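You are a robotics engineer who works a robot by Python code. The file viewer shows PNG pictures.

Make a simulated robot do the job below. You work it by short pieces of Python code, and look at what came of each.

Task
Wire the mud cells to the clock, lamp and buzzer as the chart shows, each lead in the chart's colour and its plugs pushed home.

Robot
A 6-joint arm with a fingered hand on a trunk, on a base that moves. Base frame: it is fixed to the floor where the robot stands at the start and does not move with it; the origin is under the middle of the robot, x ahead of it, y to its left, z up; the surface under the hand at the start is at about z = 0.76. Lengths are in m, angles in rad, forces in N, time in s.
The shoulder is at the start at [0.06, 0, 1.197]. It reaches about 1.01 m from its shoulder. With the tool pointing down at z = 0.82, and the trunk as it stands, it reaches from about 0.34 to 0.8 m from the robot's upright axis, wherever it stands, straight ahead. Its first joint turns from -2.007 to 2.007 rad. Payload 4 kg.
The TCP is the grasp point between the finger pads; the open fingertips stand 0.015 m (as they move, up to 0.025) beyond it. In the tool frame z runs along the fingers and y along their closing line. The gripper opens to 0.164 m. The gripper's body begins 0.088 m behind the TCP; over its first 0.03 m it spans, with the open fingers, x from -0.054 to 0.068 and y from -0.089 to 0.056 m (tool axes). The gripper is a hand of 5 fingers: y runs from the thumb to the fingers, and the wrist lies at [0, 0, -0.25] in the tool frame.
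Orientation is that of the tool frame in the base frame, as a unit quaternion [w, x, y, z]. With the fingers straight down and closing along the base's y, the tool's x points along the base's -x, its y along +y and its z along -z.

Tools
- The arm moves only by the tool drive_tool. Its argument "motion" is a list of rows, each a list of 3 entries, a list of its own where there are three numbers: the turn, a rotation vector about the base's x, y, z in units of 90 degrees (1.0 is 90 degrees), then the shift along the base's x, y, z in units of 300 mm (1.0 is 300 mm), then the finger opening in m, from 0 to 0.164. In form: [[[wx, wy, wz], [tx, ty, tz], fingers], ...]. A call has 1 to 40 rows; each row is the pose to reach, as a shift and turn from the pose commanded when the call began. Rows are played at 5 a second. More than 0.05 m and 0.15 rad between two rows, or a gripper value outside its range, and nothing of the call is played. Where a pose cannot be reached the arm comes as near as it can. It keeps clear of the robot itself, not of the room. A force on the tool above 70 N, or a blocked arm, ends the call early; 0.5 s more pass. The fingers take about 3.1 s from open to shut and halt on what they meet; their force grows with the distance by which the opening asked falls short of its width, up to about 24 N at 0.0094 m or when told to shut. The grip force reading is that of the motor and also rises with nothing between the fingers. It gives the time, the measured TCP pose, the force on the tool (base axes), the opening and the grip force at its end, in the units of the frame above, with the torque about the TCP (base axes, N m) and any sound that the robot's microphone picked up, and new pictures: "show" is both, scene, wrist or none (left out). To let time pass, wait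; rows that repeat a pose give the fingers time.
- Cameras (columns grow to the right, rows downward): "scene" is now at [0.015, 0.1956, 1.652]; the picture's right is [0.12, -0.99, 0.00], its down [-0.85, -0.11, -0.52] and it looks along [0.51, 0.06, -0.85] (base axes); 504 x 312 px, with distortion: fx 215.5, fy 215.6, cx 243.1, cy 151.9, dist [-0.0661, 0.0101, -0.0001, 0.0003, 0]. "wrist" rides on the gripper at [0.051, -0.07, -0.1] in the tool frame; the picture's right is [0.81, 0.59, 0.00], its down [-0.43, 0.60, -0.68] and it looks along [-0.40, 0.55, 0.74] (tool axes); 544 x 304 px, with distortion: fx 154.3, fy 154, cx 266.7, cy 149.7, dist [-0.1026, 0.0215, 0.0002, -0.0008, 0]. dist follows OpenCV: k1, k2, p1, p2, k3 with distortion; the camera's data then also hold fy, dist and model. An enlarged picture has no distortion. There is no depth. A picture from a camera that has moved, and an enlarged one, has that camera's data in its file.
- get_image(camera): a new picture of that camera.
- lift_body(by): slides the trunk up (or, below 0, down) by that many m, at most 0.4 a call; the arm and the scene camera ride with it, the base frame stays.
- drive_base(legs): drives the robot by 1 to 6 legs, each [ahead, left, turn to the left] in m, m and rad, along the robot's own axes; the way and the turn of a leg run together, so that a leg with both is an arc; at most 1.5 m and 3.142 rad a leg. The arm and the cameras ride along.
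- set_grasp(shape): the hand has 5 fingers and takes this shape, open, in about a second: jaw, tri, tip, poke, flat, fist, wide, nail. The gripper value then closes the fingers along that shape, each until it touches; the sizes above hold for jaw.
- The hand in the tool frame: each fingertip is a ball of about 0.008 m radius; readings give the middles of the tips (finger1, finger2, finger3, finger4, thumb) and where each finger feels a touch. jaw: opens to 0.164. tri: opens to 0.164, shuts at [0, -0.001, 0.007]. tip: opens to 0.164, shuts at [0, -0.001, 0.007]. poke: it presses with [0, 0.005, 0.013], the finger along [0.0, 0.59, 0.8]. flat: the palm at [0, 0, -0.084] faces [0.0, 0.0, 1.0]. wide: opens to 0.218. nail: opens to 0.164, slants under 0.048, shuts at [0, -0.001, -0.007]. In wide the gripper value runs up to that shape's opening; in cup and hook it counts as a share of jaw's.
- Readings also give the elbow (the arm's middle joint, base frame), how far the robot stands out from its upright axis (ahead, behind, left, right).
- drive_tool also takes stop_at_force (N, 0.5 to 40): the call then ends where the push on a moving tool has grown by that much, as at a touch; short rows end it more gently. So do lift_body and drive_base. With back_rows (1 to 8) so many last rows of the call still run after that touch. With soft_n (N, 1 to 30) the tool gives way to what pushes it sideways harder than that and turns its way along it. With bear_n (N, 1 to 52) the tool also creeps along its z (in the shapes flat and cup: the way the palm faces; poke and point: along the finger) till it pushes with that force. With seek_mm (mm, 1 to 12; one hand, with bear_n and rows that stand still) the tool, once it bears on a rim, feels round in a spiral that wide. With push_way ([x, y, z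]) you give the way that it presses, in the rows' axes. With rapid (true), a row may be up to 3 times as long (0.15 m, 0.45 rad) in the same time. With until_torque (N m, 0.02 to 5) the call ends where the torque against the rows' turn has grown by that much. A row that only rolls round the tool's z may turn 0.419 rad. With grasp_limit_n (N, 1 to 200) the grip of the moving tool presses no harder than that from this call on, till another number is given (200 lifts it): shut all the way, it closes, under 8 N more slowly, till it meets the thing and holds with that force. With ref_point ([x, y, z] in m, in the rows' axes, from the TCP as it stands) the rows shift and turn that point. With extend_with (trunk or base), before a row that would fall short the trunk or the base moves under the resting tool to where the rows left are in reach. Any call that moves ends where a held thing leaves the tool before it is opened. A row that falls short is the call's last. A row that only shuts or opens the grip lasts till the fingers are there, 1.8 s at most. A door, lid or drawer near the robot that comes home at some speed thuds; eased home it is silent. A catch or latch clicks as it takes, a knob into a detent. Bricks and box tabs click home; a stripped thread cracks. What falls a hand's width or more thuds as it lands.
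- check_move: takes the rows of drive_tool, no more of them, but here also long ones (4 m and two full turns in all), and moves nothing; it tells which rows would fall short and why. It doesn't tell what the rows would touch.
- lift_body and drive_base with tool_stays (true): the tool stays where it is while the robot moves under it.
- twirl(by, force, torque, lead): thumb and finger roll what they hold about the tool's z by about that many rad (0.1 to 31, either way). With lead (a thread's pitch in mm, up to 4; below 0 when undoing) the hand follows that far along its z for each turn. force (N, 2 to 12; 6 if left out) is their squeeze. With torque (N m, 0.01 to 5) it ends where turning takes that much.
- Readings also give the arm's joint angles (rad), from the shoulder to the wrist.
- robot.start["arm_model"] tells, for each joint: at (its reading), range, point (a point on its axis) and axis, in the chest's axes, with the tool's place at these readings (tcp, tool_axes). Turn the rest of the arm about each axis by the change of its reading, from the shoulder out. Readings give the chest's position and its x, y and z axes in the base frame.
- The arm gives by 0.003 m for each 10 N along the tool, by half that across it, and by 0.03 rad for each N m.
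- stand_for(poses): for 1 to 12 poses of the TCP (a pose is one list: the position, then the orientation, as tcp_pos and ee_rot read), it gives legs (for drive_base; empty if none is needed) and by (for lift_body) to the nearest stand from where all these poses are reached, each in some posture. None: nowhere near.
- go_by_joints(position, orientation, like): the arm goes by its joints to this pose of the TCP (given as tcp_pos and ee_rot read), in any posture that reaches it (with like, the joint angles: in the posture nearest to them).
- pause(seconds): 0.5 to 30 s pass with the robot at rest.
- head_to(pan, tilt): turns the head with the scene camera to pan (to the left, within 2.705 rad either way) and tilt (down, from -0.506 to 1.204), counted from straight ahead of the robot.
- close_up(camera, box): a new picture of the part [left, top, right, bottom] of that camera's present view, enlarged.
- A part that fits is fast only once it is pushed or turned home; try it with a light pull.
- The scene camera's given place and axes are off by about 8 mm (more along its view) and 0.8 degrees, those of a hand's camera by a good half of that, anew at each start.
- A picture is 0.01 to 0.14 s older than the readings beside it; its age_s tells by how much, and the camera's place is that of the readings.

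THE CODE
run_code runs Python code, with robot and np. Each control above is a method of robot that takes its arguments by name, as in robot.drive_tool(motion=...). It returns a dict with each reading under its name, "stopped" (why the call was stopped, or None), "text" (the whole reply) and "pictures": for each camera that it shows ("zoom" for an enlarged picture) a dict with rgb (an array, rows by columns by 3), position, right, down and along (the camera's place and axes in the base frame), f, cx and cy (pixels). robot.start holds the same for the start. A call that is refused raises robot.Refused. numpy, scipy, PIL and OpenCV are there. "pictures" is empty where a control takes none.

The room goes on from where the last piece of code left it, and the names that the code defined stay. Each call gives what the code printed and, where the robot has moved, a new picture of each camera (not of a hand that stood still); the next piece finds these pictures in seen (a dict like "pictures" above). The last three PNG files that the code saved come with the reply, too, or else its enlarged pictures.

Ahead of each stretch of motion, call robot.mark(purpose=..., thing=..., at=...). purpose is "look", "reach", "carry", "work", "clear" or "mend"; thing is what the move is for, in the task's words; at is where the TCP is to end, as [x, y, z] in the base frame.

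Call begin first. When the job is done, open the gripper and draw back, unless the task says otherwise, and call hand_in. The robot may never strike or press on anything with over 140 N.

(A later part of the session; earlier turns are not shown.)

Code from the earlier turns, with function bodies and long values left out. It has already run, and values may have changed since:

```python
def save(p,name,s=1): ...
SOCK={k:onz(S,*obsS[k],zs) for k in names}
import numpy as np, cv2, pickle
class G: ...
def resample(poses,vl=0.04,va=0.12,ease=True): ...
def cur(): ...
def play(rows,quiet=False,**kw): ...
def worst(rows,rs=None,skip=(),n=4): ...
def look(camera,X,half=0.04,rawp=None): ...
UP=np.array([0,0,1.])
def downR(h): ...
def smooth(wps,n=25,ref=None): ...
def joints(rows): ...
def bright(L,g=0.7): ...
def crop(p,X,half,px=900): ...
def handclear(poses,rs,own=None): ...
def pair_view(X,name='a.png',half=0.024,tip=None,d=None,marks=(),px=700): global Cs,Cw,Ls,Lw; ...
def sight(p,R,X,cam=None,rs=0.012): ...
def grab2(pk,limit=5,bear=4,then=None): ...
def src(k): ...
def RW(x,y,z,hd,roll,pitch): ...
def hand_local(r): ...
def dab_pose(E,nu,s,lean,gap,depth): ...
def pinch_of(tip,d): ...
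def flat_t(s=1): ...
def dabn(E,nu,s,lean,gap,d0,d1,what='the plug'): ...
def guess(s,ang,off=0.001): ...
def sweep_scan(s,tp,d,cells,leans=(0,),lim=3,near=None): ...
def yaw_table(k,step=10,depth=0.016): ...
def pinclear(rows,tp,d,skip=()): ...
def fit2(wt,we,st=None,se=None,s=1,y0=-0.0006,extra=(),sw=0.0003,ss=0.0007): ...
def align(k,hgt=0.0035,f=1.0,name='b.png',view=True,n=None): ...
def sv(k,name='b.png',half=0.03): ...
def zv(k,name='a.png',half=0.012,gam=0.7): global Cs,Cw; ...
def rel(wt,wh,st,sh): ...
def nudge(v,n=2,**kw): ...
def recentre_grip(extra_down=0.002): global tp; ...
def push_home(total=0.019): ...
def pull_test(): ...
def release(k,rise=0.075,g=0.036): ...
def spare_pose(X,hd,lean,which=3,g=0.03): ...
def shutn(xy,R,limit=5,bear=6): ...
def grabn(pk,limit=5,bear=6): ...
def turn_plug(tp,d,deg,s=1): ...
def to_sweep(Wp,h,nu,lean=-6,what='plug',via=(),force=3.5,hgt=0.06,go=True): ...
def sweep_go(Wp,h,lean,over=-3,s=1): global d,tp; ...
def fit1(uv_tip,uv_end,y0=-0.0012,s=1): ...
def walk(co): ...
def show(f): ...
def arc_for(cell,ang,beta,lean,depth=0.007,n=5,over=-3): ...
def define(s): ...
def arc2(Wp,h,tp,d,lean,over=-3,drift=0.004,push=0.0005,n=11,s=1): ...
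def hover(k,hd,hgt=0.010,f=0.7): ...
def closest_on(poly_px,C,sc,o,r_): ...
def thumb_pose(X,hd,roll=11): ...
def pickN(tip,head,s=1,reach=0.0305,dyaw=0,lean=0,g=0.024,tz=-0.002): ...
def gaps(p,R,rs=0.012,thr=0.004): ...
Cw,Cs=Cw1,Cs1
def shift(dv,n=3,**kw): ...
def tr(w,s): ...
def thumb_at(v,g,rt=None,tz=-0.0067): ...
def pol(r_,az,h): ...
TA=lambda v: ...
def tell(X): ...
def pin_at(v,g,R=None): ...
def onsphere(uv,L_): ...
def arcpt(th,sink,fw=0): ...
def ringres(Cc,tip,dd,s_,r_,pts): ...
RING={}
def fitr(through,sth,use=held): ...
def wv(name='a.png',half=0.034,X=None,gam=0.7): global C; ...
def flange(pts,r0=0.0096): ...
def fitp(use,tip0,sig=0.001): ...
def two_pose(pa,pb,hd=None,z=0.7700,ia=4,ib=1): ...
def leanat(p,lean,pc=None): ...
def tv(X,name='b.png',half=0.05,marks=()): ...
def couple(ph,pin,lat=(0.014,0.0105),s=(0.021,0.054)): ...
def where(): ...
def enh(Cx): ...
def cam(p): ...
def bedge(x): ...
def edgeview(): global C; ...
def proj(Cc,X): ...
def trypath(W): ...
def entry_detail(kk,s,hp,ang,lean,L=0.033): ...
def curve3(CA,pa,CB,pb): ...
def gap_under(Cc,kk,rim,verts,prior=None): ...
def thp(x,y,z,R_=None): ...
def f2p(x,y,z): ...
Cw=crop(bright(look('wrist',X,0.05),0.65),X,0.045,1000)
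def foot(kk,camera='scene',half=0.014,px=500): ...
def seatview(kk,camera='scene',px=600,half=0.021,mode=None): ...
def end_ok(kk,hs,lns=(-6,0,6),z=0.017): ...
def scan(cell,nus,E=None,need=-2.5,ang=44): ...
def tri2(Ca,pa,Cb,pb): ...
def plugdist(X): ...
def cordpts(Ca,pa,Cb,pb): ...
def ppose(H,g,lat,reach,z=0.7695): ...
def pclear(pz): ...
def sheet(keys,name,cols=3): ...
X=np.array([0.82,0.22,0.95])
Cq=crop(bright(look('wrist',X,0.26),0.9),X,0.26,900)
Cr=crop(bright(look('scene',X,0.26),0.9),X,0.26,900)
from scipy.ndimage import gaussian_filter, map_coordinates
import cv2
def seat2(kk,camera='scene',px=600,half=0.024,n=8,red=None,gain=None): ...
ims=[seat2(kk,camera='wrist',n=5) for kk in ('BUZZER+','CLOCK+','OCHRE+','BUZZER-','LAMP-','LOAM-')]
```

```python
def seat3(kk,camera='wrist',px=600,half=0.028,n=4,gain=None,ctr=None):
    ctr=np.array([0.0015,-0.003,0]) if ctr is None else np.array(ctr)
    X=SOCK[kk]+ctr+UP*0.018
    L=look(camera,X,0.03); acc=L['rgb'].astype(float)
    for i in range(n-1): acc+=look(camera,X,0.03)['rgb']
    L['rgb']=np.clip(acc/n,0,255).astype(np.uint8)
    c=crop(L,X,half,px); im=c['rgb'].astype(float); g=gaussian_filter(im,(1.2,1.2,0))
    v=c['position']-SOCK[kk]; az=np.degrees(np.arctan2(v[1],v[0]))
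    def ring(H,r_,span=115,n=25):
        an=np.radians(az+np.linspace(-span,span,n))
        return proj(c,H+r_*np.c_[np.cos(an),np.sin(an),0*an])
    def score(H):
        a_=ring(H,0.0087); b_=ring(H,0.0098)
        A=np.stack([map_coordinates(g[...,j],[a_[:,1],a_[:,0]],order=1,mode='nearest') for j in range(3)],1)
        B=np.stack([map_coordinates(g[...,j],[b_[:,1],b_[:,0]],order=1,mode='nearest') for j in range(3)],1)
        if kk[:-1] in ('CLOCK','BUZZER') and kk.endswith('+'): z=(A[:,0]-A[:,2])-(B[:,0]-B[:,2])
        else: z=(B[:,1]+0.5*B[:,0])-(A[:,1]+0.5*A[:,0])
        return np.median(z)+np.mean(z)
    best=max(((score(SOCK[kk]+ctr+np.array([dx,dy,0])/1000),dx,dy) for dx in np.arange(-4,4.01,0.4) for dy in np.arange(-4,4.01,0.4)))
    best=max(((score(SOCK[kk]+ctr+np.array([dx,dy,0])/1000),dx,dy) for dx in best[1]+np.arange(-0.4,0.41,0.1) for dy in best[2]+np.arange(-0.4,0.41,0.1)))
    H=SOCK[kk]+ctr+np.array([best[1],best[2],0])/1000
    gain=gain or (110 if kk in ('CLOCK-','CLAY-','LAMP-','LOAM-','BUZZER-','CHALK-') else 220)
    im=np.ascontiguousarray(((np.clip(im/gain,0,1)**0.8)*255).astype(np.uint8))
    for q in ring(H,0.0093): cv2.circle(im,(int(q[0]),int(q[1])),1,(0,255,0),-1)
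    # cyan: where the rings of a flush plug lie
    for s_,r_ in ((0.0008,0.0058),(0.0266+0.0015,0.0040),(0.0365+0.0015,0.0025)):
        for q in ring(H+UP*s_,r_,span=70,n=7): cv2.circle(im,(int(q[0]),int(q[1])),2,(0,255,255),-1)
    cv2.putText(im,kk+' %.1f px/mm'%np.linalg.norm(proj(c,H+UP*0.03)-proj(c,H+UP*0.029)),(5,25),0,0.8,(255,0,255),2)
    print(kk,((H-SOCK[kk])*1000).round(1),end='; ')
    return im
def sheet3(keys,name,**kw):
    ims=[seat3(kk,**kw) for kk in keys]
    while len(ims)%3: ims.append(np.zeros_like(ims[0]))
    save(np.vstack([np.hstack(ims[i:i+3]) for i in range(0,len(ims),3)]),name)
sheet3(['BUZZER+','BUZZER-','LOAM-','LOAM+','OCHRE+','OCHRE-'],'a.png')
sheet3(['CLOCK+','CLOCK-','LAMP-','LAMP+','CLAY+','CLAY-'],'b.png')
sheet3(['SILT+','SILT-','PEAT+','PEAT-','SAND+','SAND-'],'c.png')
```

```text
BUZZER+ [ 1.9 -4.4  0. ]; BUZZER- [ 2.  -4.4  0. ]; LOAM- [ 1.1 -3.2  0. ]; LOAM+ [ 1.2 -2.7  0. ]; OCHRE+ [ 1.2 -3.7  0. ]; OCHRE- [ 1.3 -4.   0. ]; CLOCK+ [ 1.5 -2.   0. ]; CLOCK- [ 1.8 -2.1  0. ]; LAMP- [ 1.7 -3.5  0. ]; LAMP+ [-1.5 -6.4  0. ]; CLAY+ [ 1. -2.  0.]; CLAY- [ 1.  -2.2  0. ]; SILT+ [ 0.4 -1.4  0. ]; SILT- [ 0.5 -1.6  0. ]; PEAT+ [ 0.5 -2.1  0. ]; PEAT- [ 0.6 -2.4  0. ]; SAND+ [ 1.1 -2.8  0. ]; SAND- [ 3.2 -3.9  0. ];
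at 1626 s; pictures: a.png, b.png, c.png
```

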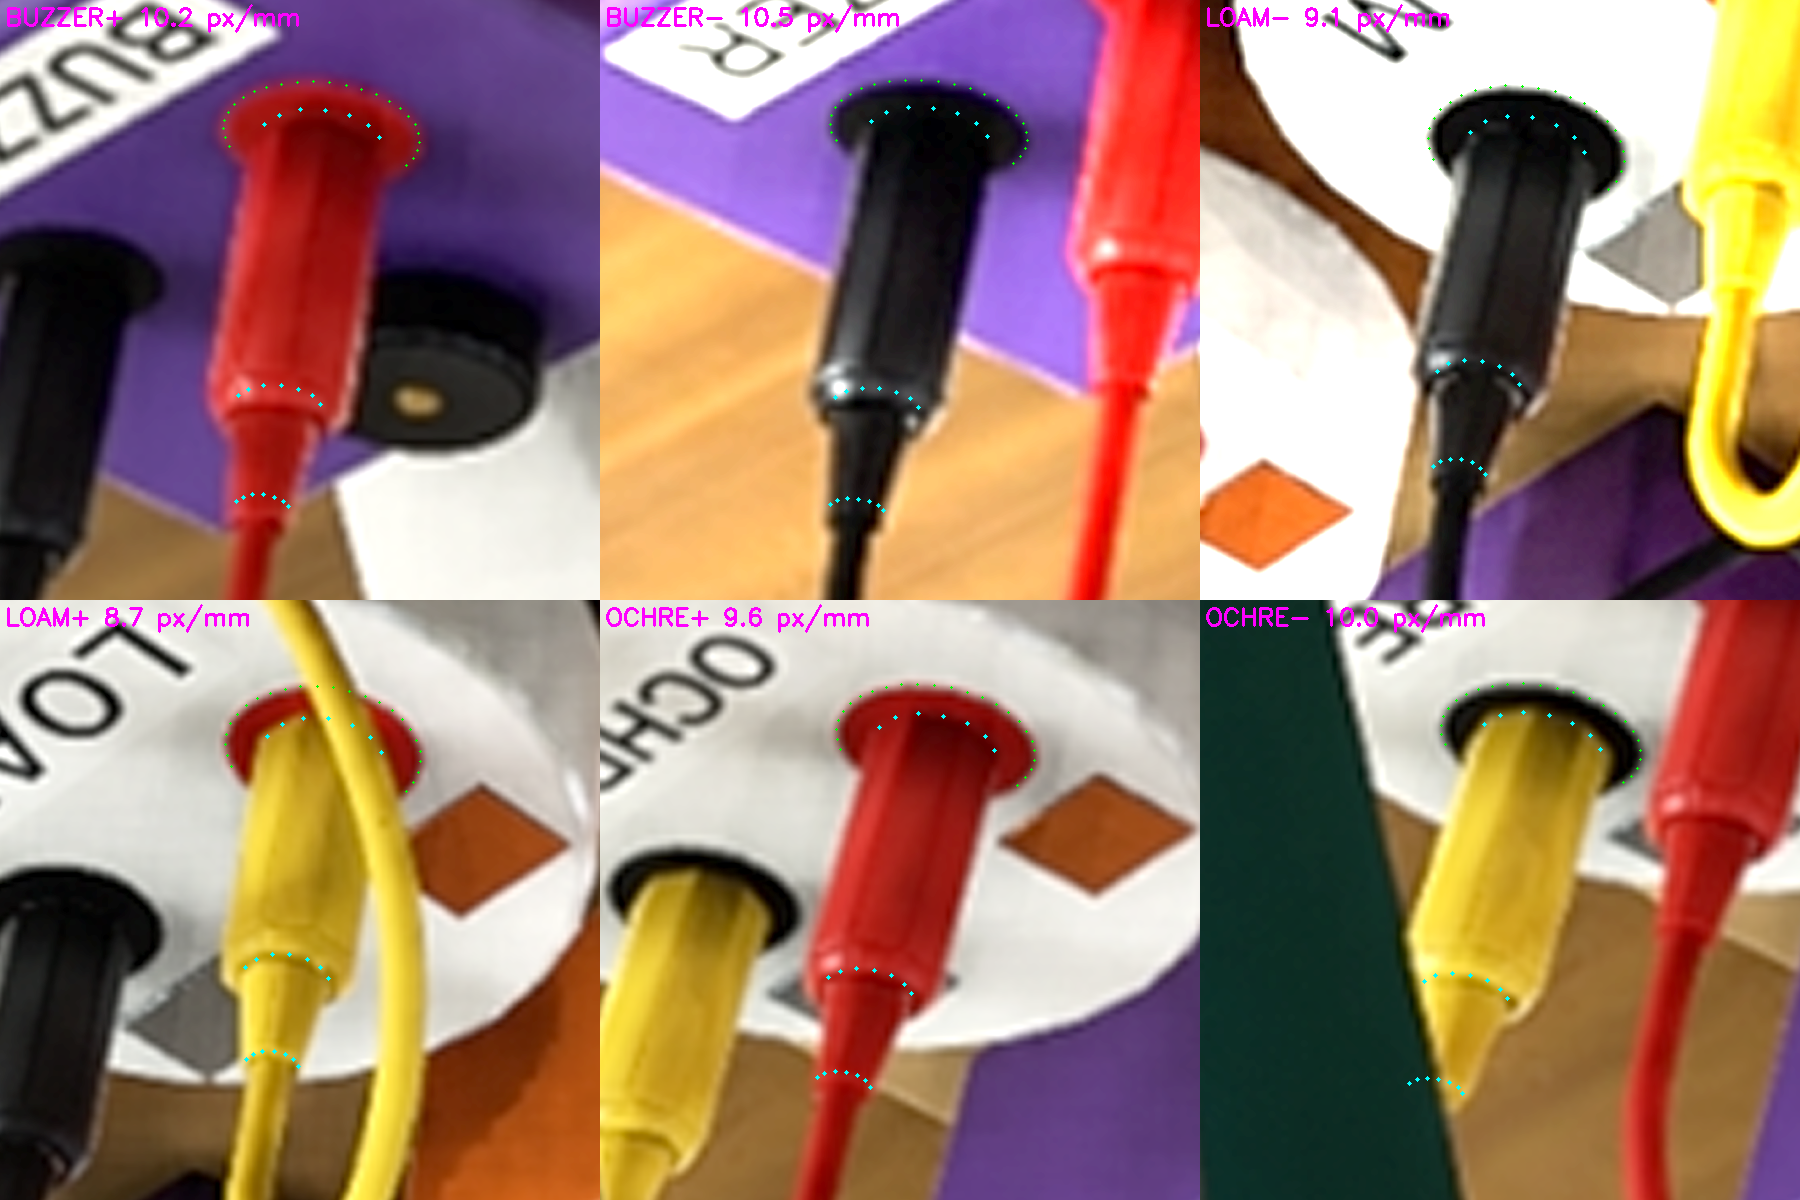

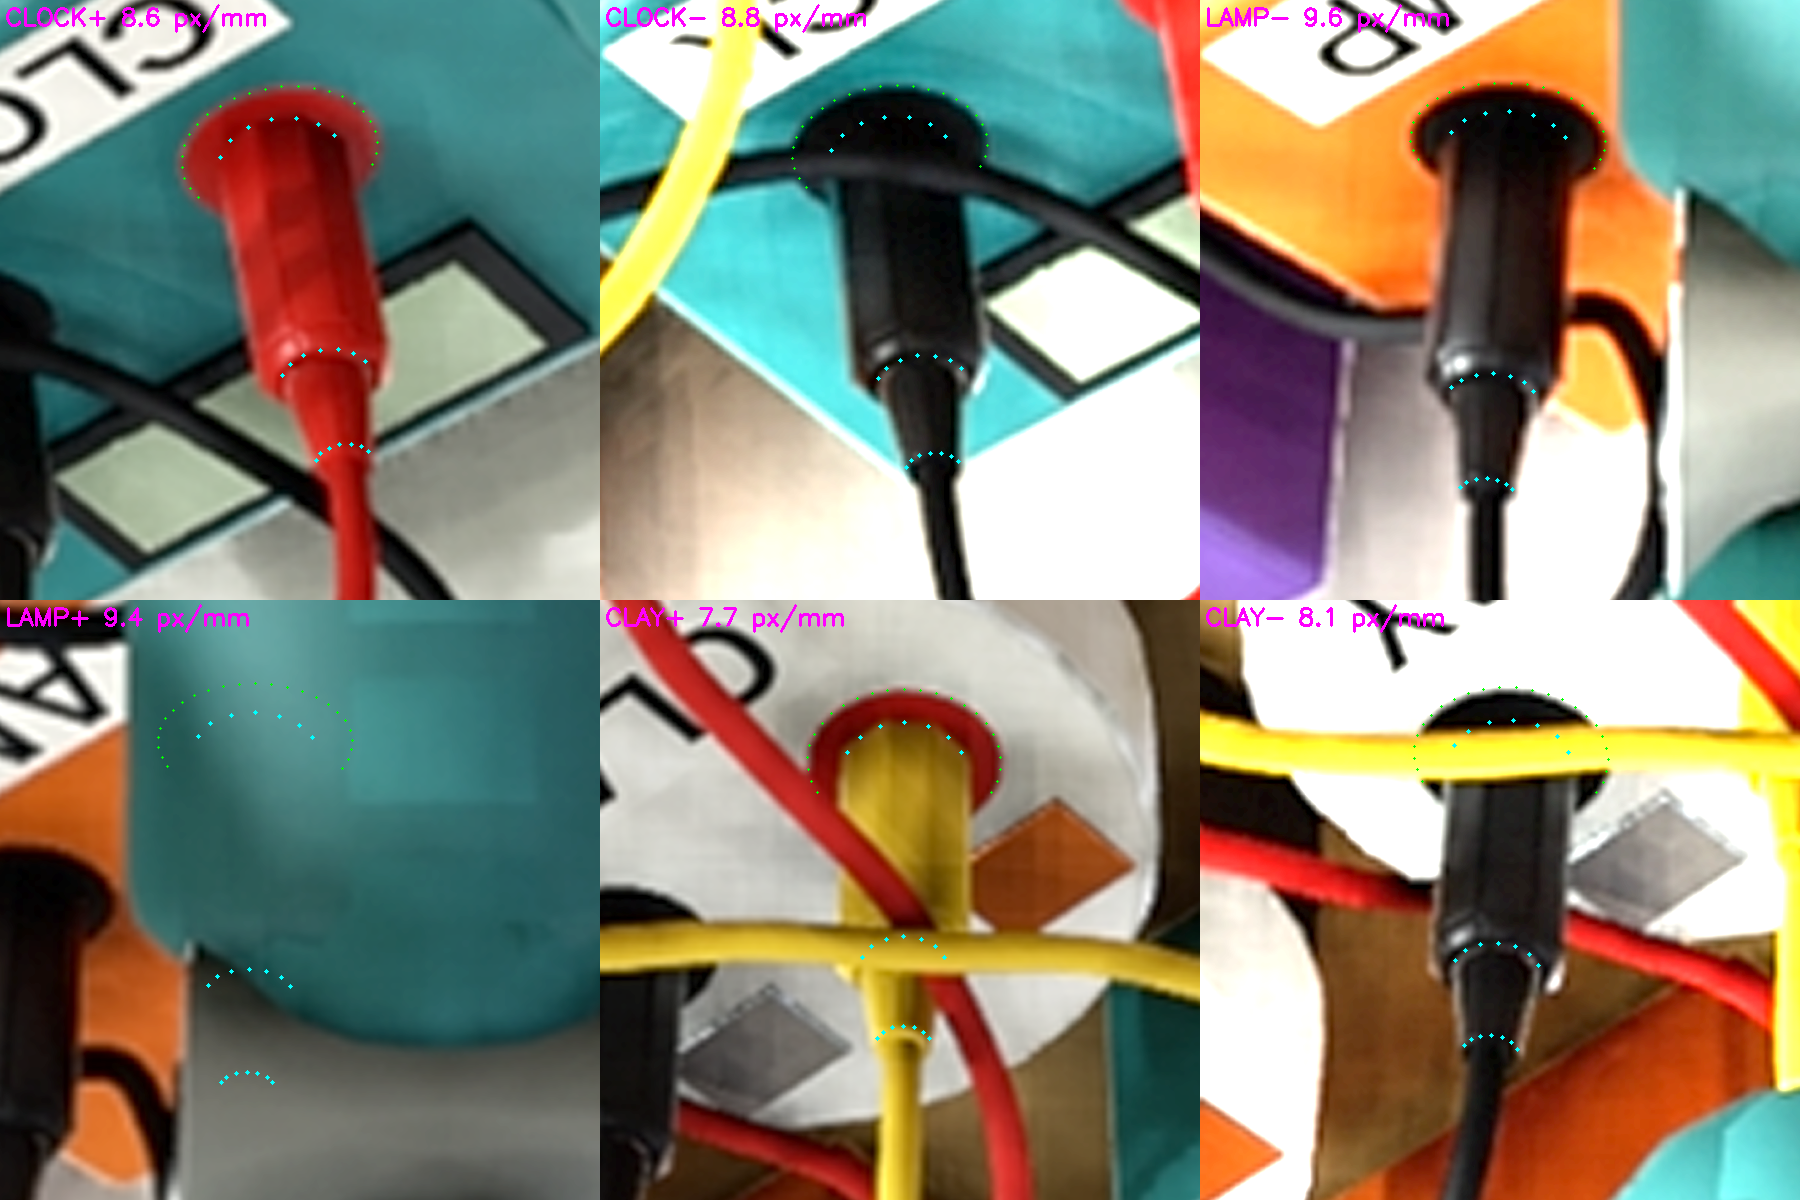

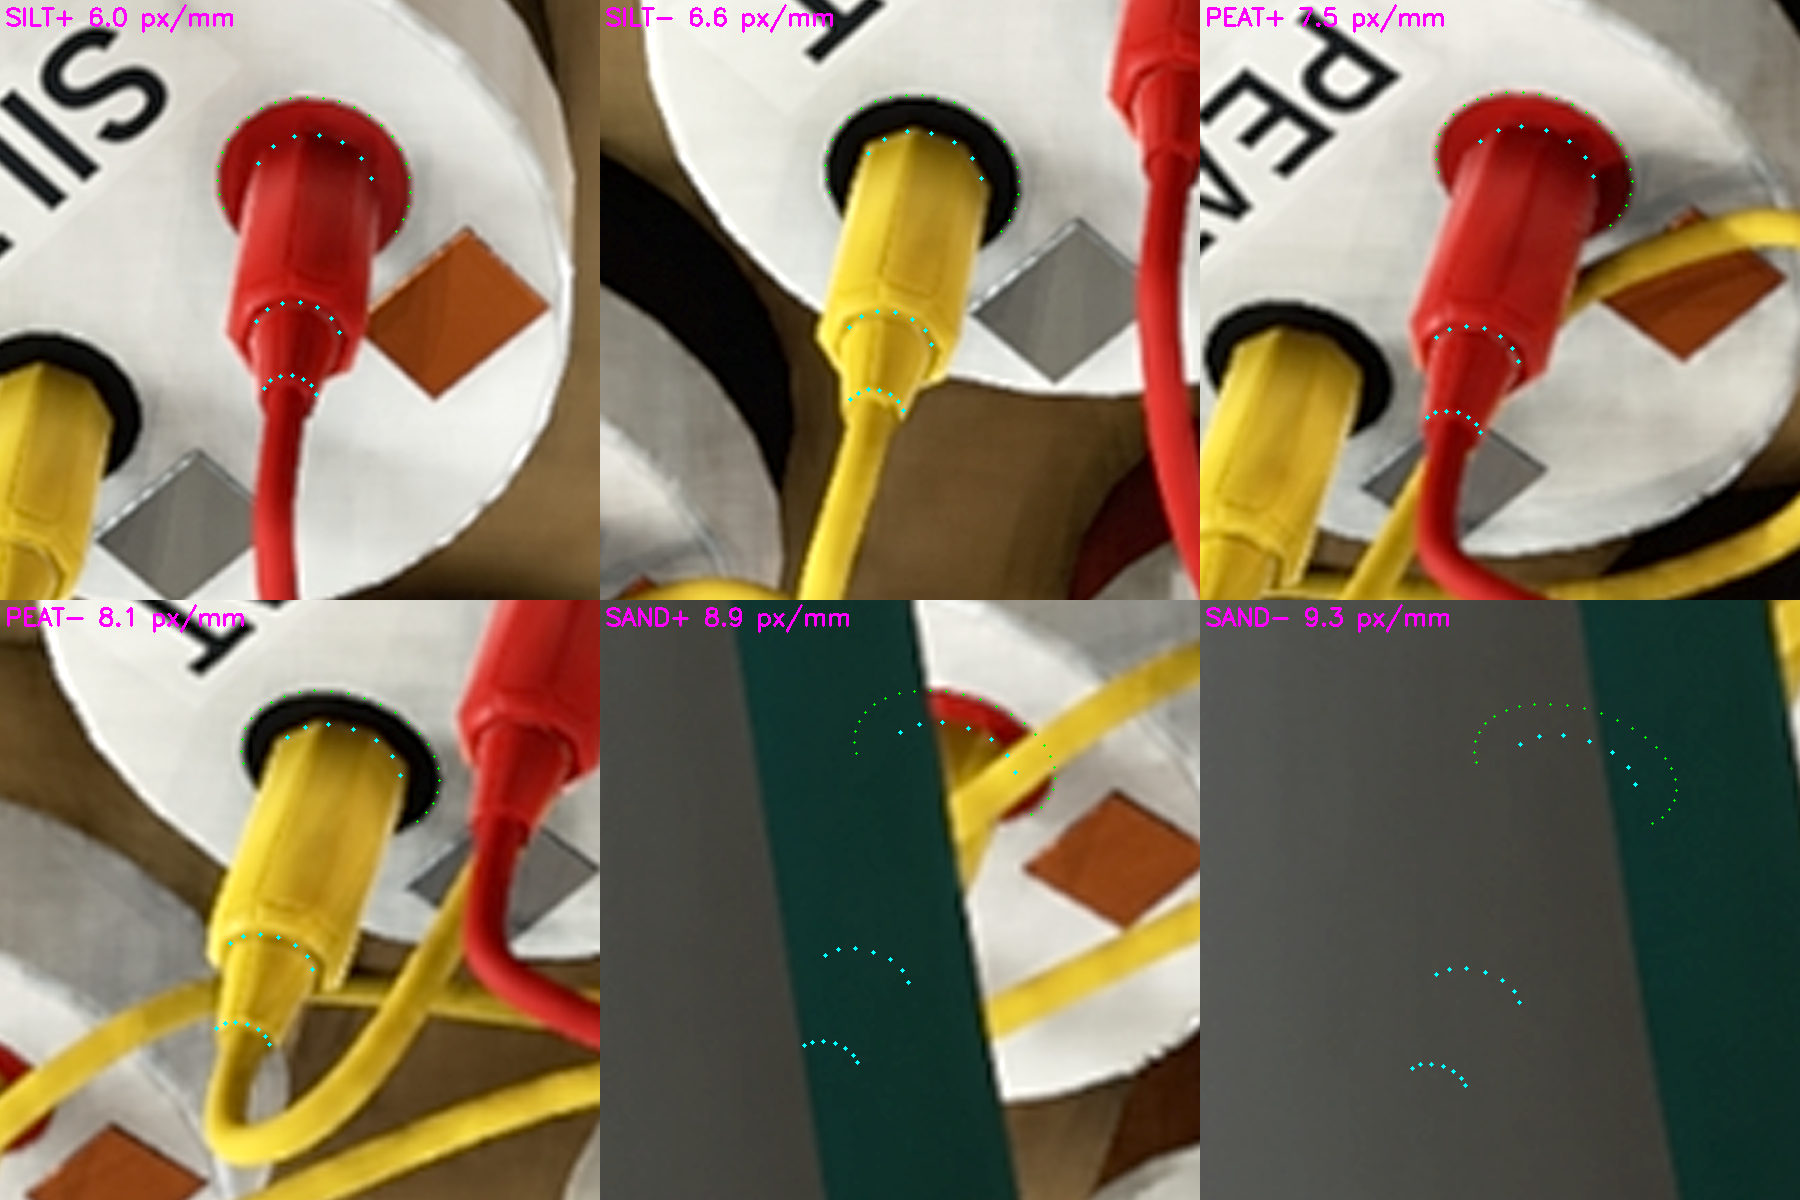

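```python
show(regrip_at); show(handclear); show(joints); show(worst)
if 'CLOCK+' not in G.done: G.done.append('CLOCK+')
for kk in ('BUZZER+','BUZZER-','LOAM-','LAMP+'):
    k=kk; G.done.remove(kk)
    o=[]
    for h in range(20,141,10):
        R=downR(h); pc=np.array([0,-0.001,G.tz])
        G.spare='hard'; w1=worst([(SOCK[kk]+UP*0.016-R.apply(pc),R,0)],rs=0.012)[0]
        G.spare='out'; w2=worst([(SOCK[kk]+UP*0.020-R.apply(pc),R,0)],rs=0.022)[0]
        o.append('%d: %.0f %s/%s, open %.0f %s/%s'%(h,w1[0],w1[1],w1[2],w2[0],w2[1],w2[2]))
    G.spare='now'; G.done.append(kk)
    print(kk,SOCK[kk]); print('   '+'\n   '.join(o))
pair_view(np.array([0.64,0.11,0.89]),half=0.13,name='a.png')
```

```text
def regrip_at (kk, hd, zz, via, g=0.03, lean=0, off=(0, 0, 0), gam=0.7, go=True) : k=kk; pc=np.array((0, -0.001, -0.0076)); R=leanR(hd,1,lean); p=(((SOCK[k]+np.array(off,float))+((UP*zz)/1000))-R.apply(pc)); a=cur(); L258: for []; U=it; p_=U0; h_=U1; append (np.array(p_,float),downR(h_),g); >L258; L348: h_=via; p_=[a]; W=((?+?)+[((p+(UP*0.05)),R,g),((p+(UP*0.02)),R,g),(p,R,g)]); pp=resample(smooth(W),vl=0.018,va=0.12); had=(k in G.done); if_false had>L598; G.done.remove(k); L598: G.spare='out'; w=worst(pp[2:],rs=((g/2)+0.0076)); G.spare='now'; j=joints(pp); print(len(pp),j['err'],j['step'],j['j6'],j['j7'],w[:3]); if_false had>L866; G.done.append(k); L866: if_false go>L922; if_true (j['err'](>)0.002)>L922; if_false (w[0][0](<)1)>L946; L922: print('NOT MOVED'); return; L946: L1040: for []; v=it; append float(v); >L1040; L1072: v=p; ?(purpose=robot.mark,thing='reach',at=('upper body of the plug in '+k.replace('-','−'))); r=play(pp[:-4]); r=play((pp[-4:]+[pp[-1]]),stop_at_force=4); big(gam,z=0.02); return r; h_=?; p_=?

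def handclear (poses, rs, own=None) : best=(99, '', ''); L10: for poses; U=it; p=U0; R=U1; g=U2; U=hand_spheres(p,R,rs); C=U0; Rr=U1; L=U2; L96: for []; l=it; append l.startswith('tip'); >L96; L138: l=L; tipm=~(np.array); L206: for sdf_all(C).items(); U=it; k=U0; d=U1; d=(d-Rr); if_false (k(==)own)>L290; d=np.where((tipm|(d>0.001)),9,d); L290: i=d.argmin(); if_true ((d[i]*1000)(<)best[0])>L354; >L206; L354: best=(round((float(d[i])*1000),1),k,L[i]); >L206; L420: >L10; L428: return best; l=?

def joints (rows) : q=G.q.copy(); Q=[]; E=0; L74: for rows; U=it; p=U0; R=U1; g=U2; U=ik(p,R,q); q=U0; e=U1; Q.append(q); E=max(E,e); >L74; L174: Q=np.array(Q); return dict(err=round(E,4),step=np.abs(np.diff(np.r_[([G.q],Q)],axis=0)).max(0).round(2).tolist(),j6=(Q[(slice(None,None),4)].min().round(2),Q[(slice(None,None),4)].max().round(2)),j7=(Q[(slice(None,None),5)].min().round(2),Q[(slice(None,None),5)].max().round(2)),end=Q[-1].round(2).tolist())

def worst (rows, rs=None, skip=(), n=4) : best={}; L28: for enumerate(rows); U=it; i=U0; U=U1; p=U0; R=U1; g=U2; if_not_none rs>L80; >L82; L80: L82: L96: for p(R,((g/2)+0.008),rs,6,skip); U=it; d=U0; k=U1; l=U2; if_true (k not in best)>L144; if_true (d(<)best[k][0])>L144; >L96; L144: best[k]=(d,k,l,i); >L96; L160: >L28; L168: clear; return sorted(best.values())[:n]

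BUZZER+ [0.6879 0.1091 0.821 ]
   20: -8 plug BUZZER-/fin2, open -10 plug OCHRE-/spare3
   30: -14 plug BUZZER-/fin2, open -13 plug BUZZER-/fin2
   40: -11 plug BUZZER-/fin2, open -11 plug BUZZER-/fin2
   50: -5 plug BUZZER-/fin2, open -4 plug BUZZER-/fin2
   60: -3 LAMP/spare0, open 2 plug BUZZER-/tip2
   70: -8 plug LAMP-/spare0, open -15 plug LAMP-/spare0
   80: -3 LAMP/spare0, open 1 plug LAMP-/spare0
   90: -3 LAMP/spare0, open 4 BUZZERtop/tip2
   100: 2 BUZZERtop/tip2, open 4 BUZZERtop/tip2
   110: 3 BUZZERtop/tip2, open 4 BUZZERtop/tip2
   120: 4 BUZZERtop/tip2, open 6 BUZZERtop/tip2
   130: -4 OCHRE/spare0, open 5 plug OCHRE+/spare0
   140: -4 OCHRE/spare0, open -14 plug OCHRE+/spare0
BUZZER- [0.6864 0.0712 0.821 ]
   20: -2 plug BUZZER+/fin4, open -1 plug BUZZER+/fin4
   30: 4 plug BUZZER+/fin4, open 5 plug BUZZER+/tip4
   40: 5 BUZZER/spare0, open 9 BUZZERtop/tip1
   50: 6 BUZZERtop/tip1, open 7 BUZZERtop/tip1
   60: 4 BUZZERtop/tip1, open 5 BUZZERtop/tip1
   70: 2 BUZZERtop/tip1, open 4 BUZZERtop/tip1
   80: 2 BUZZERtop/tip1, open 4 BUZZERtop/tip1
   90: 2 BUZZERtop/tip1, open 4 BUZZERtop/tip1
   100: 2 BUZZERtop/tip1, open 4 BUZZERtop/tip1
   110: -1 OCHRE/spare0, open 4 BUZZERtop/tip1
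   120: -4 OCHRE/spare0, open -2 plug OCHRE+/spare0
   130: -8 plug BUZZER+/fin1, open -7 plug BUZZER+/fin1
   140: -14 plug BUZZER+/fin1, open -14 plug OCHRE-/spare0
LOAM- [0.5901 0.2144 0.821 ]
   20: -9 plug SAND+/spare3, open -9 plug SAND+/spare3
   30: -5 plug OCHRE+/fin2, open -5 plug SAND+/spare3
   40: -4 SAND/spare3, open -8 plug SAND-/spare3
   50: -4 SAND/spare3, open -4 plug SAND-/spare3
   60: -4 CLAY/spare0, open 3 plug CLAY-/spare0
   70: -6 plug CLAY-/spare0, open -15 plug CLAY-/spare0
   80: -4 CLAY/spare0, open 1 plug CLAY-/spare0
   90: -4 OCHRE/spare3, open 11 plug OCHRE-/spare3
   100: -4 OCHRE/spare3, open -7 plug OCHRE-/spare3
   110: -4 OCHRE/spare3, open -7 plug OCHRE-/spare3
   120: -4 OCHRE/spare3, open -1 plug LOAM+/tip1
   130: -8 plug LOAM+/fin1, open -12 plug PEAT-/spare0
   140: -14 plug LOAM+/fin1, open -13 plug LOAM+/fin1
LAMP+ [0.6932 0.2485 0.821 ]
   20: -8 plug LAMP-/fin2, open -8 plug LOAM+/spare3
   30: -14 plug LAMP-/fin2, open -13 plug LAMP-/fin2
   40: -11 plug LAMP-/fin2, open -11 plug LAMP-/fin2
   50: -5 plug LAMP-/fin2, open -4 plug LAMP-/fin2
   60: -3 CLOCK/spare0, open 2 plug LAMP-/tip2
   70: -8 plug CLOCK-/spare0, open -15 plug CLOCK-/spare0
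   80: -3 CLOCK/spare0, open 1 plug CLOCK-/spare0
   90: -3 CLOCK/spare0, open 2 LAMPtop/tip2
   100: 0 LAMPtop/fin2, open 3 LAMPtop/tip2
   110: -2 CLAY/spare0, open 5 LAMPtop/tip2
   120: -4 CLAY/spare0, open 1 plug CLAY-/spare0
   130: -3 CLAY/spare0, open -8 plug CLAY-/spare0
   140: 5 LAMP/spare3, open 8 plug LAMP-/tip4
at 1626 s; pictures: a.png
```

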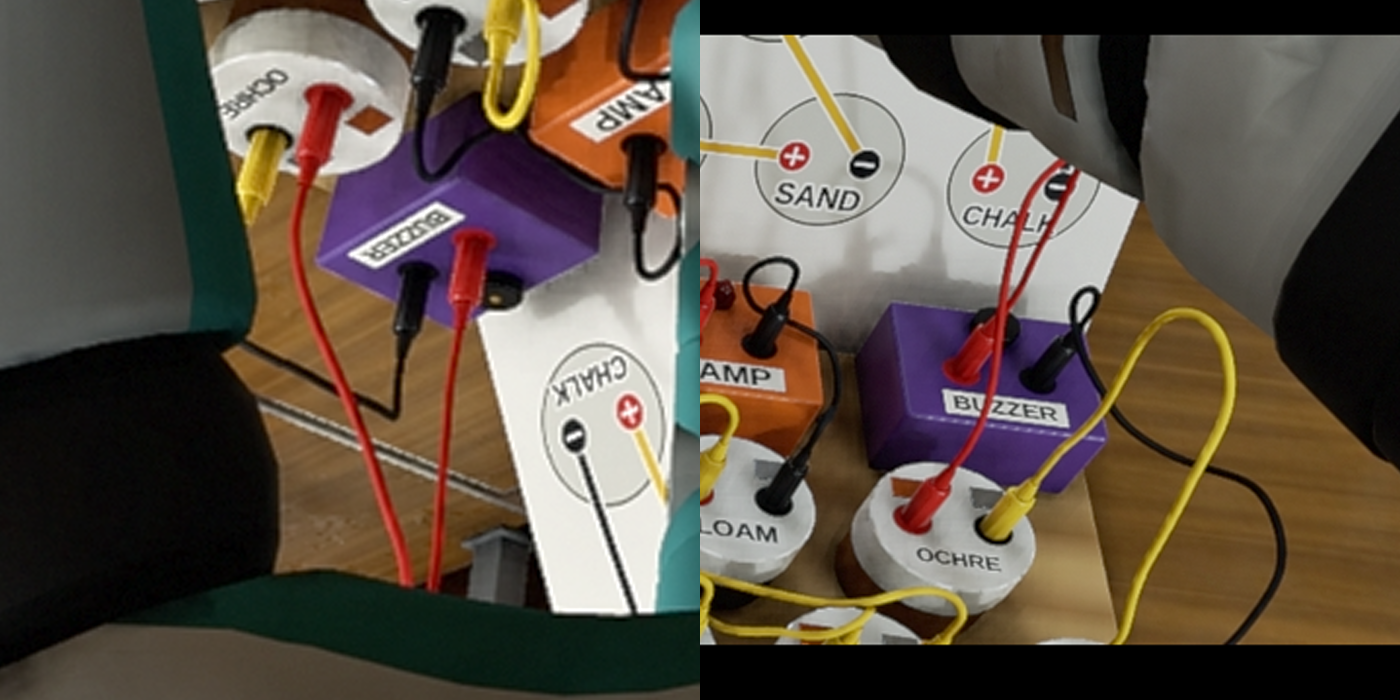

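```python
a=cur()
k='BUZZER+'
W=[a,(np.array([0.505,0.42,1.03]),downR(92),0.06)]
pp=resample(smooth(W),vl=0.03,va=0.1)
# which plugs would be seen from there
for kk in ('LAMP+','LOAM-','BUZZER-','SAND+','SAND-','CHALK+','CHALK-'):
    G.spare='out'; print(kk,sight(W[-1][0],W[-1][1],SOCK[kk]+UP*0.01),end='; '); G.spare='now'
show(sight)
```

```text
LAMP+ (13, 'spare3'); LOAM- (36, 'spare3'); BUZZER- (69, 'spare3'); SAND+ (97, 'spare3'); SAND- (107, 'spare3'); CHALK+ (133, 'spare3'); CHALK- (150, 'spare3'); def sight (p, R, X, cam=None, rs=0.012) : if_not_none cam>L40; >L42; L40: L42: cam=cam; U=hand_spheres(p,R,rs); C=U0; Rr=U1; L=U2; u=unit((cam-X)); t=np.clip(((C-X)@u),0,1); d=(np.linalg.norm(((C-X)-(t[(slice(None,None),None)]*u)),axis=1)-Rr); i=d.argmin(); return (round((float(d[i])*1000)),L[i])
at 1626 s; pictures: none, as the robot has not moved
```

```python
def wpx(p,R,X):
    q=R.inv().apply(X-p)-np.array([0.051,-0.07,-0.1])
    x,y,z=q@np.array([0.81,0.59,0]),q@np.array([-0.43,0.60,-0.68]),q@np.array([-0.40,0.55,0.74])
    x/=z;y/=z;r2=x*x+y*y;f=1-0.1026*r2+0.0215*r2*r2
    return int(266.7+154.3*x*f),int(149.7+154*y*f)
for pos,h in (((0.46,0.49,1.03),82),((0.50,0.42,1.02),90),((0.52,0.39,1.02),94),((0.55,0.34,1.02),98),((0.58,0.29,1.03),102),((0.688,0.109,1.03),112)):
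    print(pos,h,{kk:wpx(np.array(pos),downR(h),SOCK[kk]+UP*0.015) for kk in ('LAMP+','LOAM-','BUZZER-','SAND+','SAND-','CHALK+','CHALK-')})
```

```text
(0.46, 0.49, 1.03) 82 {'LAMP+': (263, 183), 'LOAM-': (231, 173), 'BUZZER-': (229, 200), 'SAND+': (202, 159), 'SAND-': (195, 165), 'CHALK+': (185, 174), 'CHALK-': (179, 178)}
(0.5, 0.42, 1.02) 90 {'LAMP+': (258, 170), 'LOAM-': (223, 154), 'BUZZER-': (215, 188), 'SAND+': (190, 132), 'SAND-': (181, 139), 'CHALK+': (166, 150), 'CHALK-': (159, 156)}
(0.52, 0.39, 1.02) 94 {'LAMP+': (256, 162), 'LOAM-': (220, 142), 'BUZZER-': (209, 180), 'SAND+': (186, 115), 'SAND-': (175, 123), 'CHALK+': (158, 134), 'CHALK-': (150, 140)}
(0.55, 0.34, 1.02) 98 {'LAMP+': (261, 148), 'LOAM-': (224, 122), 'BUZZER-': (206, 167), 'SAND+': (188, 86), 'SAND-': (175, 95), 'CHALK+': (154, 109), 'CHALK-': (143, 116)}
(0.58, 0.29, 1.03) 102 {'LAMP+': (270, 129), 'LOAM-': (234, 96), 'BUZZER-': (207, 149), 'SAND+': (199, 50), 'SAND-': (182, 60), 'CHALK+': (156, 75), 'CHALK-': (143, 84)}
(0.688, 0.109, 1.03) 112 {'LAMP+': (344, 61), 'LOAM-': (322, -9), 'BUZZER-': (246, 79), 'SAND+': (320, -195), 'SAND-': (275, -156), 'CHALK+': (212, -114), 'CHALK-': (181, -98)}
at 1626 s; pictures: none, as the robot has not moved
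```

```python
a=cur()
W=[a,(np.array([0.545,0.35,1.02]),downR(97),0.09)]
pp=resample(smooth(W),vl=0.035,va=0.1)
G.spare='out'; j=joints(pp); w=worst(pp,rs=0.05); G.spare='now'
print(len(pp),j['err'],j['step'],j['j6'],w[:2])
robot.mark(purpose='reach',thing='upper body of the plug in BUZZER+',at=[0.688,0.109,0.835])
r=play(pp)
sheet3(['LAMP+','LAMP-','LOAM-','BUZZER+','BUZZER-','LOAM+'],'a.png')
sheet3(['SAND+','SAND-','CHALK+','CHALK-','OCHRE+','OCHRE-'],'b.png')
```

```text
7 0.0 [0.07, 0.04, 0.04, 0.0, 0.0, 0.12] (np.float64(1.17), np.float64(1.17)) [(153.3, 'plug CLAY-', 'tip2', 6), (154.6, 'plug SILT-', 'tip4', 5)]
1627.9  tcp [0.5453, 0.3508, 1.0199] F [-0.3, -1.1, 0.0] gap 0.0893 0.1 touch None  j [-0.01, 0.12, 1.84, 0.0, 1.18, -0.12]
    off target mm [ 0.3  0.8 -0.1] deg [0.32 0.02 0.13]
LAMP+ [-0.6 -0.7  0. ]; LAMP- [-0.6 -1.   0. ]; LOAM- [-0.8 -0.8  0. ]; BUZZER+ [-0.6 -1.3  0. ]; BUZZER- [-0.4 -1.3  0. ]; LOAM+ [-0.7 -0.6  0. ]; SAND+ [-0.3 -2.2  0. ]; SAND- [0.6 0.5 0. ]; CHALK+ [ 3.4 -5.9  0. ]; CHALK- [ 3.5 -2.   0. ]; OCHRE+ [-0.6 -1.   0. ]; OCHRE- [4.2 1.  0. ];
at 1628 s; pictures: scene, wrist, a.png, b.png
```

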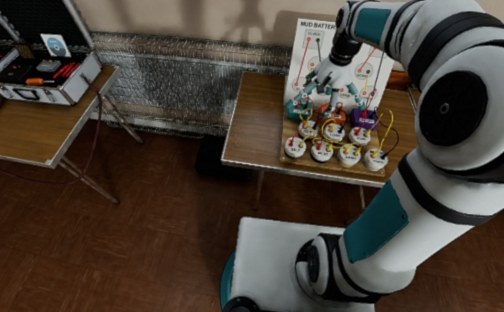

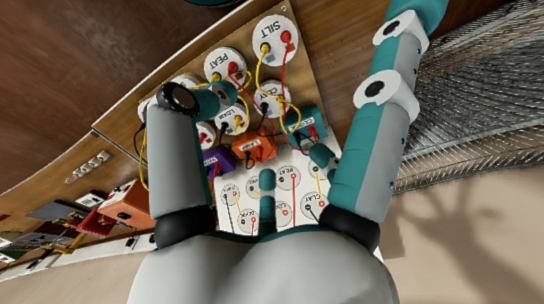

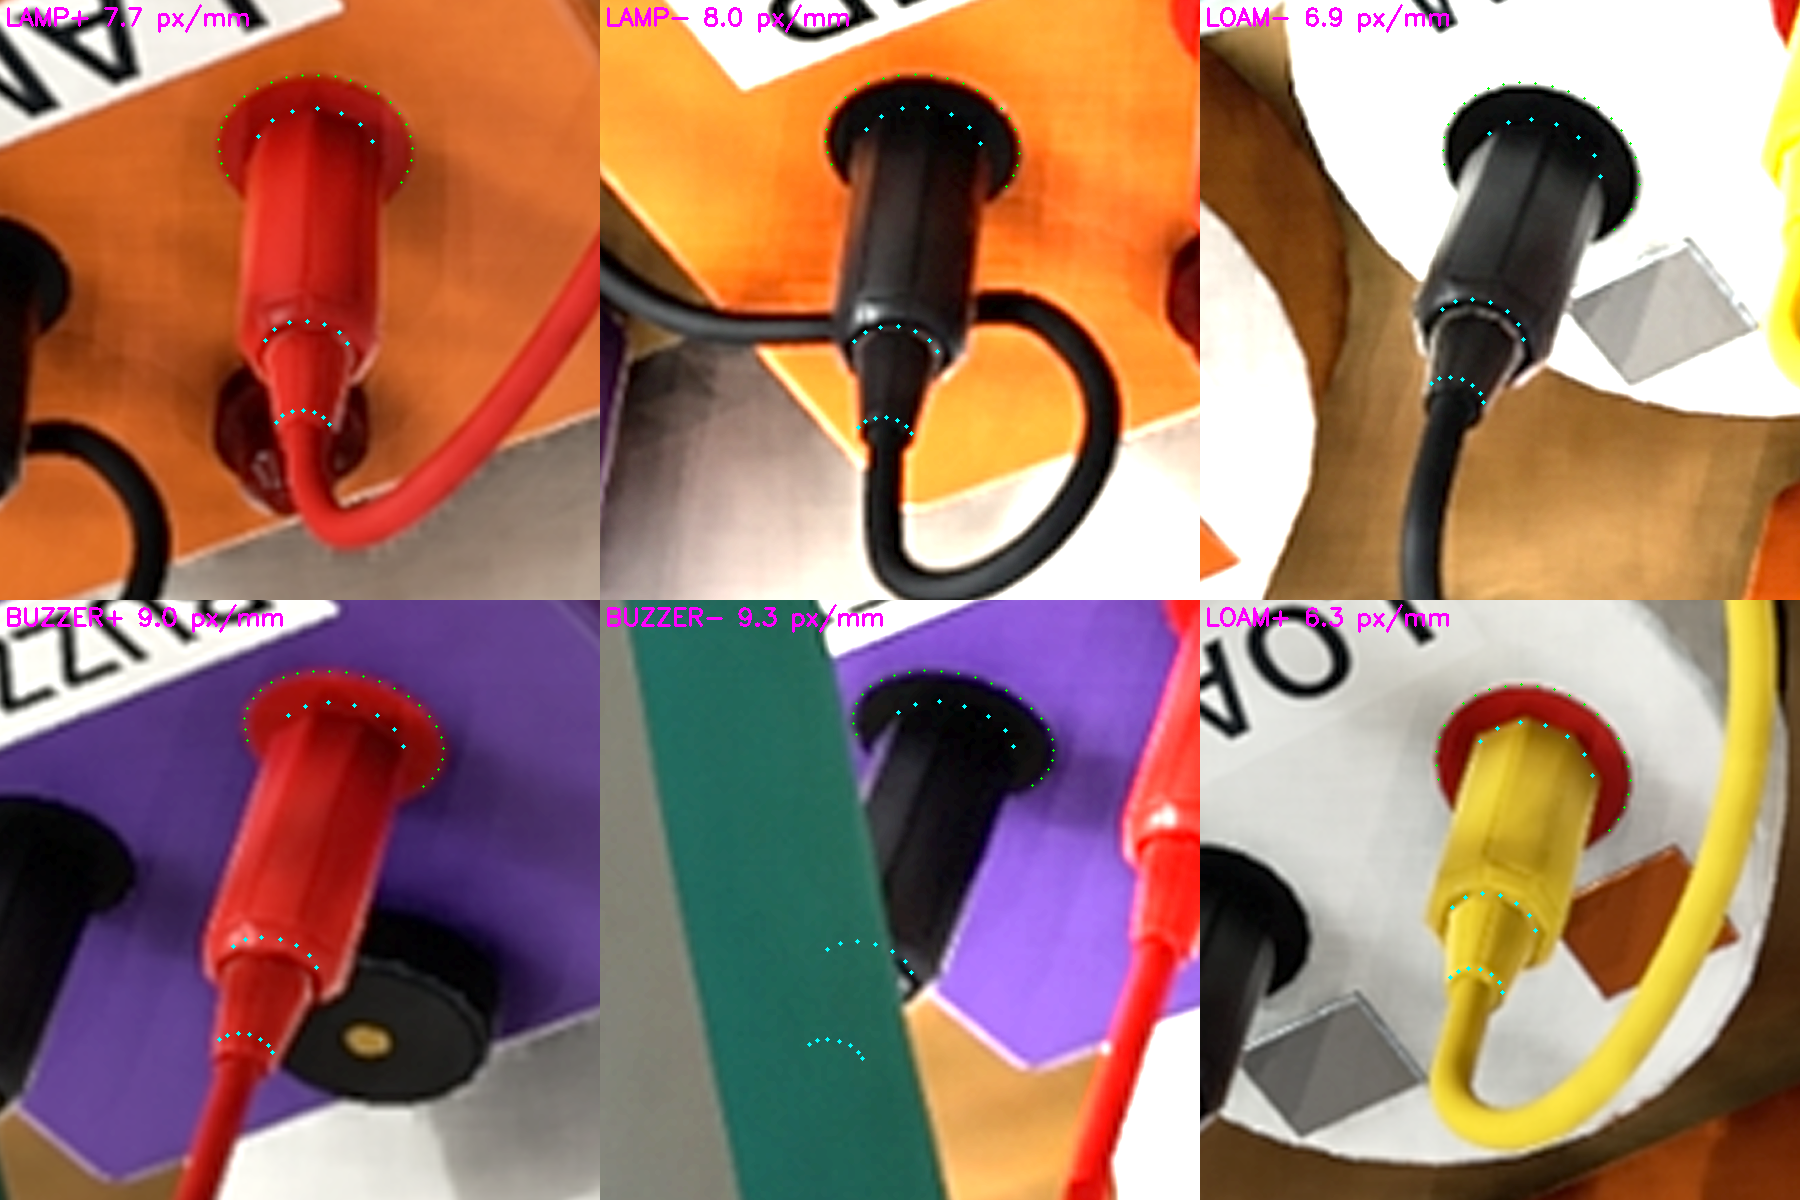

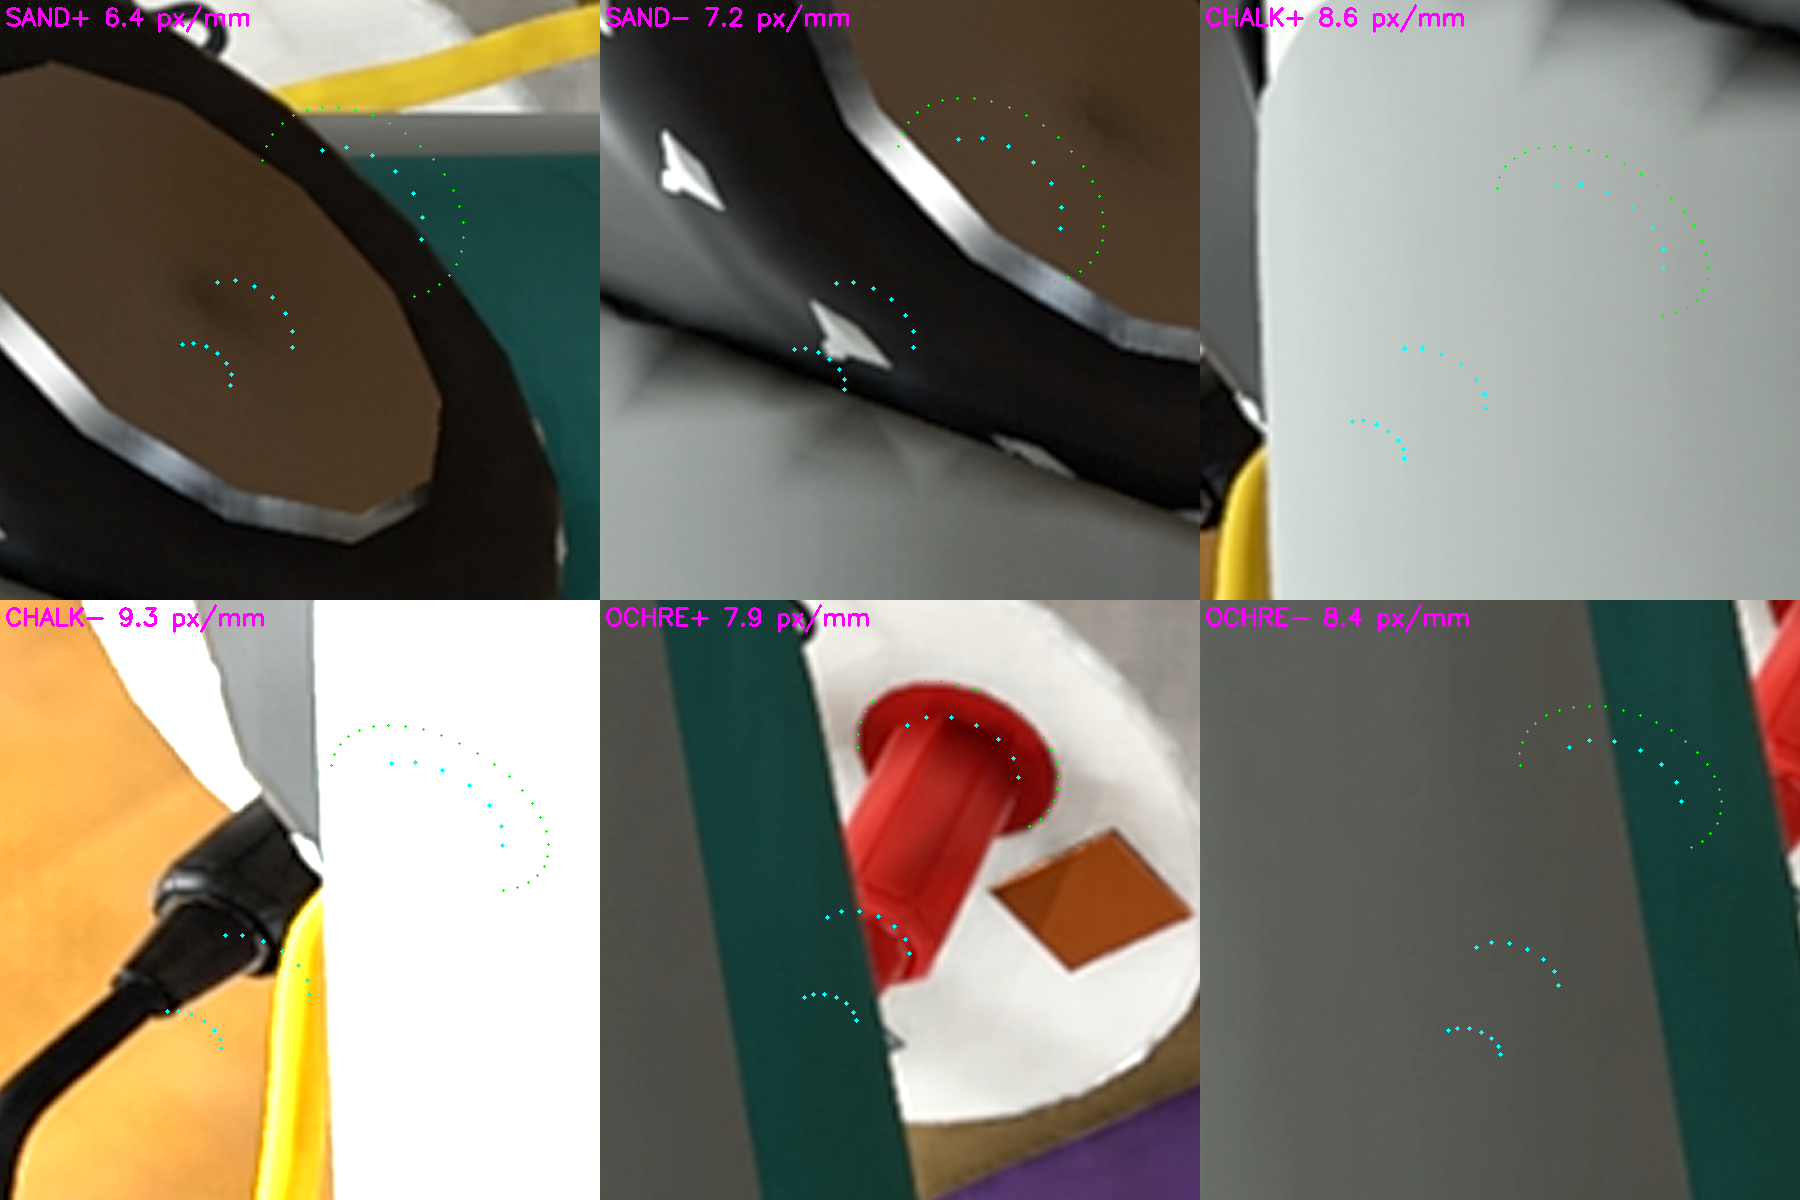

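```python
print('buzzer leg'); a1=cordpts(Cw,[(458,330),(447,420),(440,500),(434,585)],Cs,[(298,322),(320,293),(342,255),(362,205),(378,170)])
print('ochre leg'); a2=cordpts(Cw,[(300,200),(310,300),(350,400),(380,490),(405,580)],Cs,[(245,478),(280,430),(297,370),(305,290),(315,225),(335,180),(362,160)])
pair_view(np.array([0.63,0.17,0.89]),half=0.13,name='a.png')
r=regrip_at('BUZZER+',112,22,[((0.615,0.225,1.03),106),((0.684,0.112,1.025),112)],g=0.028,go=False)
```

```text
buzzer leg
(458, 330) [0.6846 0.1113 0.866 ] 0.1
(447, 420) [0.6851 0.1128 0.9024] 0.3
(440, 500) [0.6822 0.1208 0.9347] 0.3
(434, 585) [0.6784 0.1287 0.9643] 3.7
ochre leg
(300, 200) [0.5857 0.1509 0.8694] 0.4
(310, 300) [0.5994 0.1493 0.9009] 0.0
(350, 400) [0.619  0.1552 0.9309] 0.3
(380, 490) [0.6321 0.1621 0.9575] 0.1
(405, 580) [0.6474 0.1611 0.9796] 0.0
27 0.0 [0.03, 0.05, 0.06, 0.0, 0.04, 0.05] (np.float64(1.05), np.float64(1.36)) (np.float64(-0.75), np.float64(-0.13)) [(6.5, 'BUZZERtop', 'tip2', 24), (13.0, 'plug LOAM-', 'spare0', 22), (15.0, 'BUZZER', 'tip1', 24)]
NOT MOVED
at 1628 s; pictures: a.png
```

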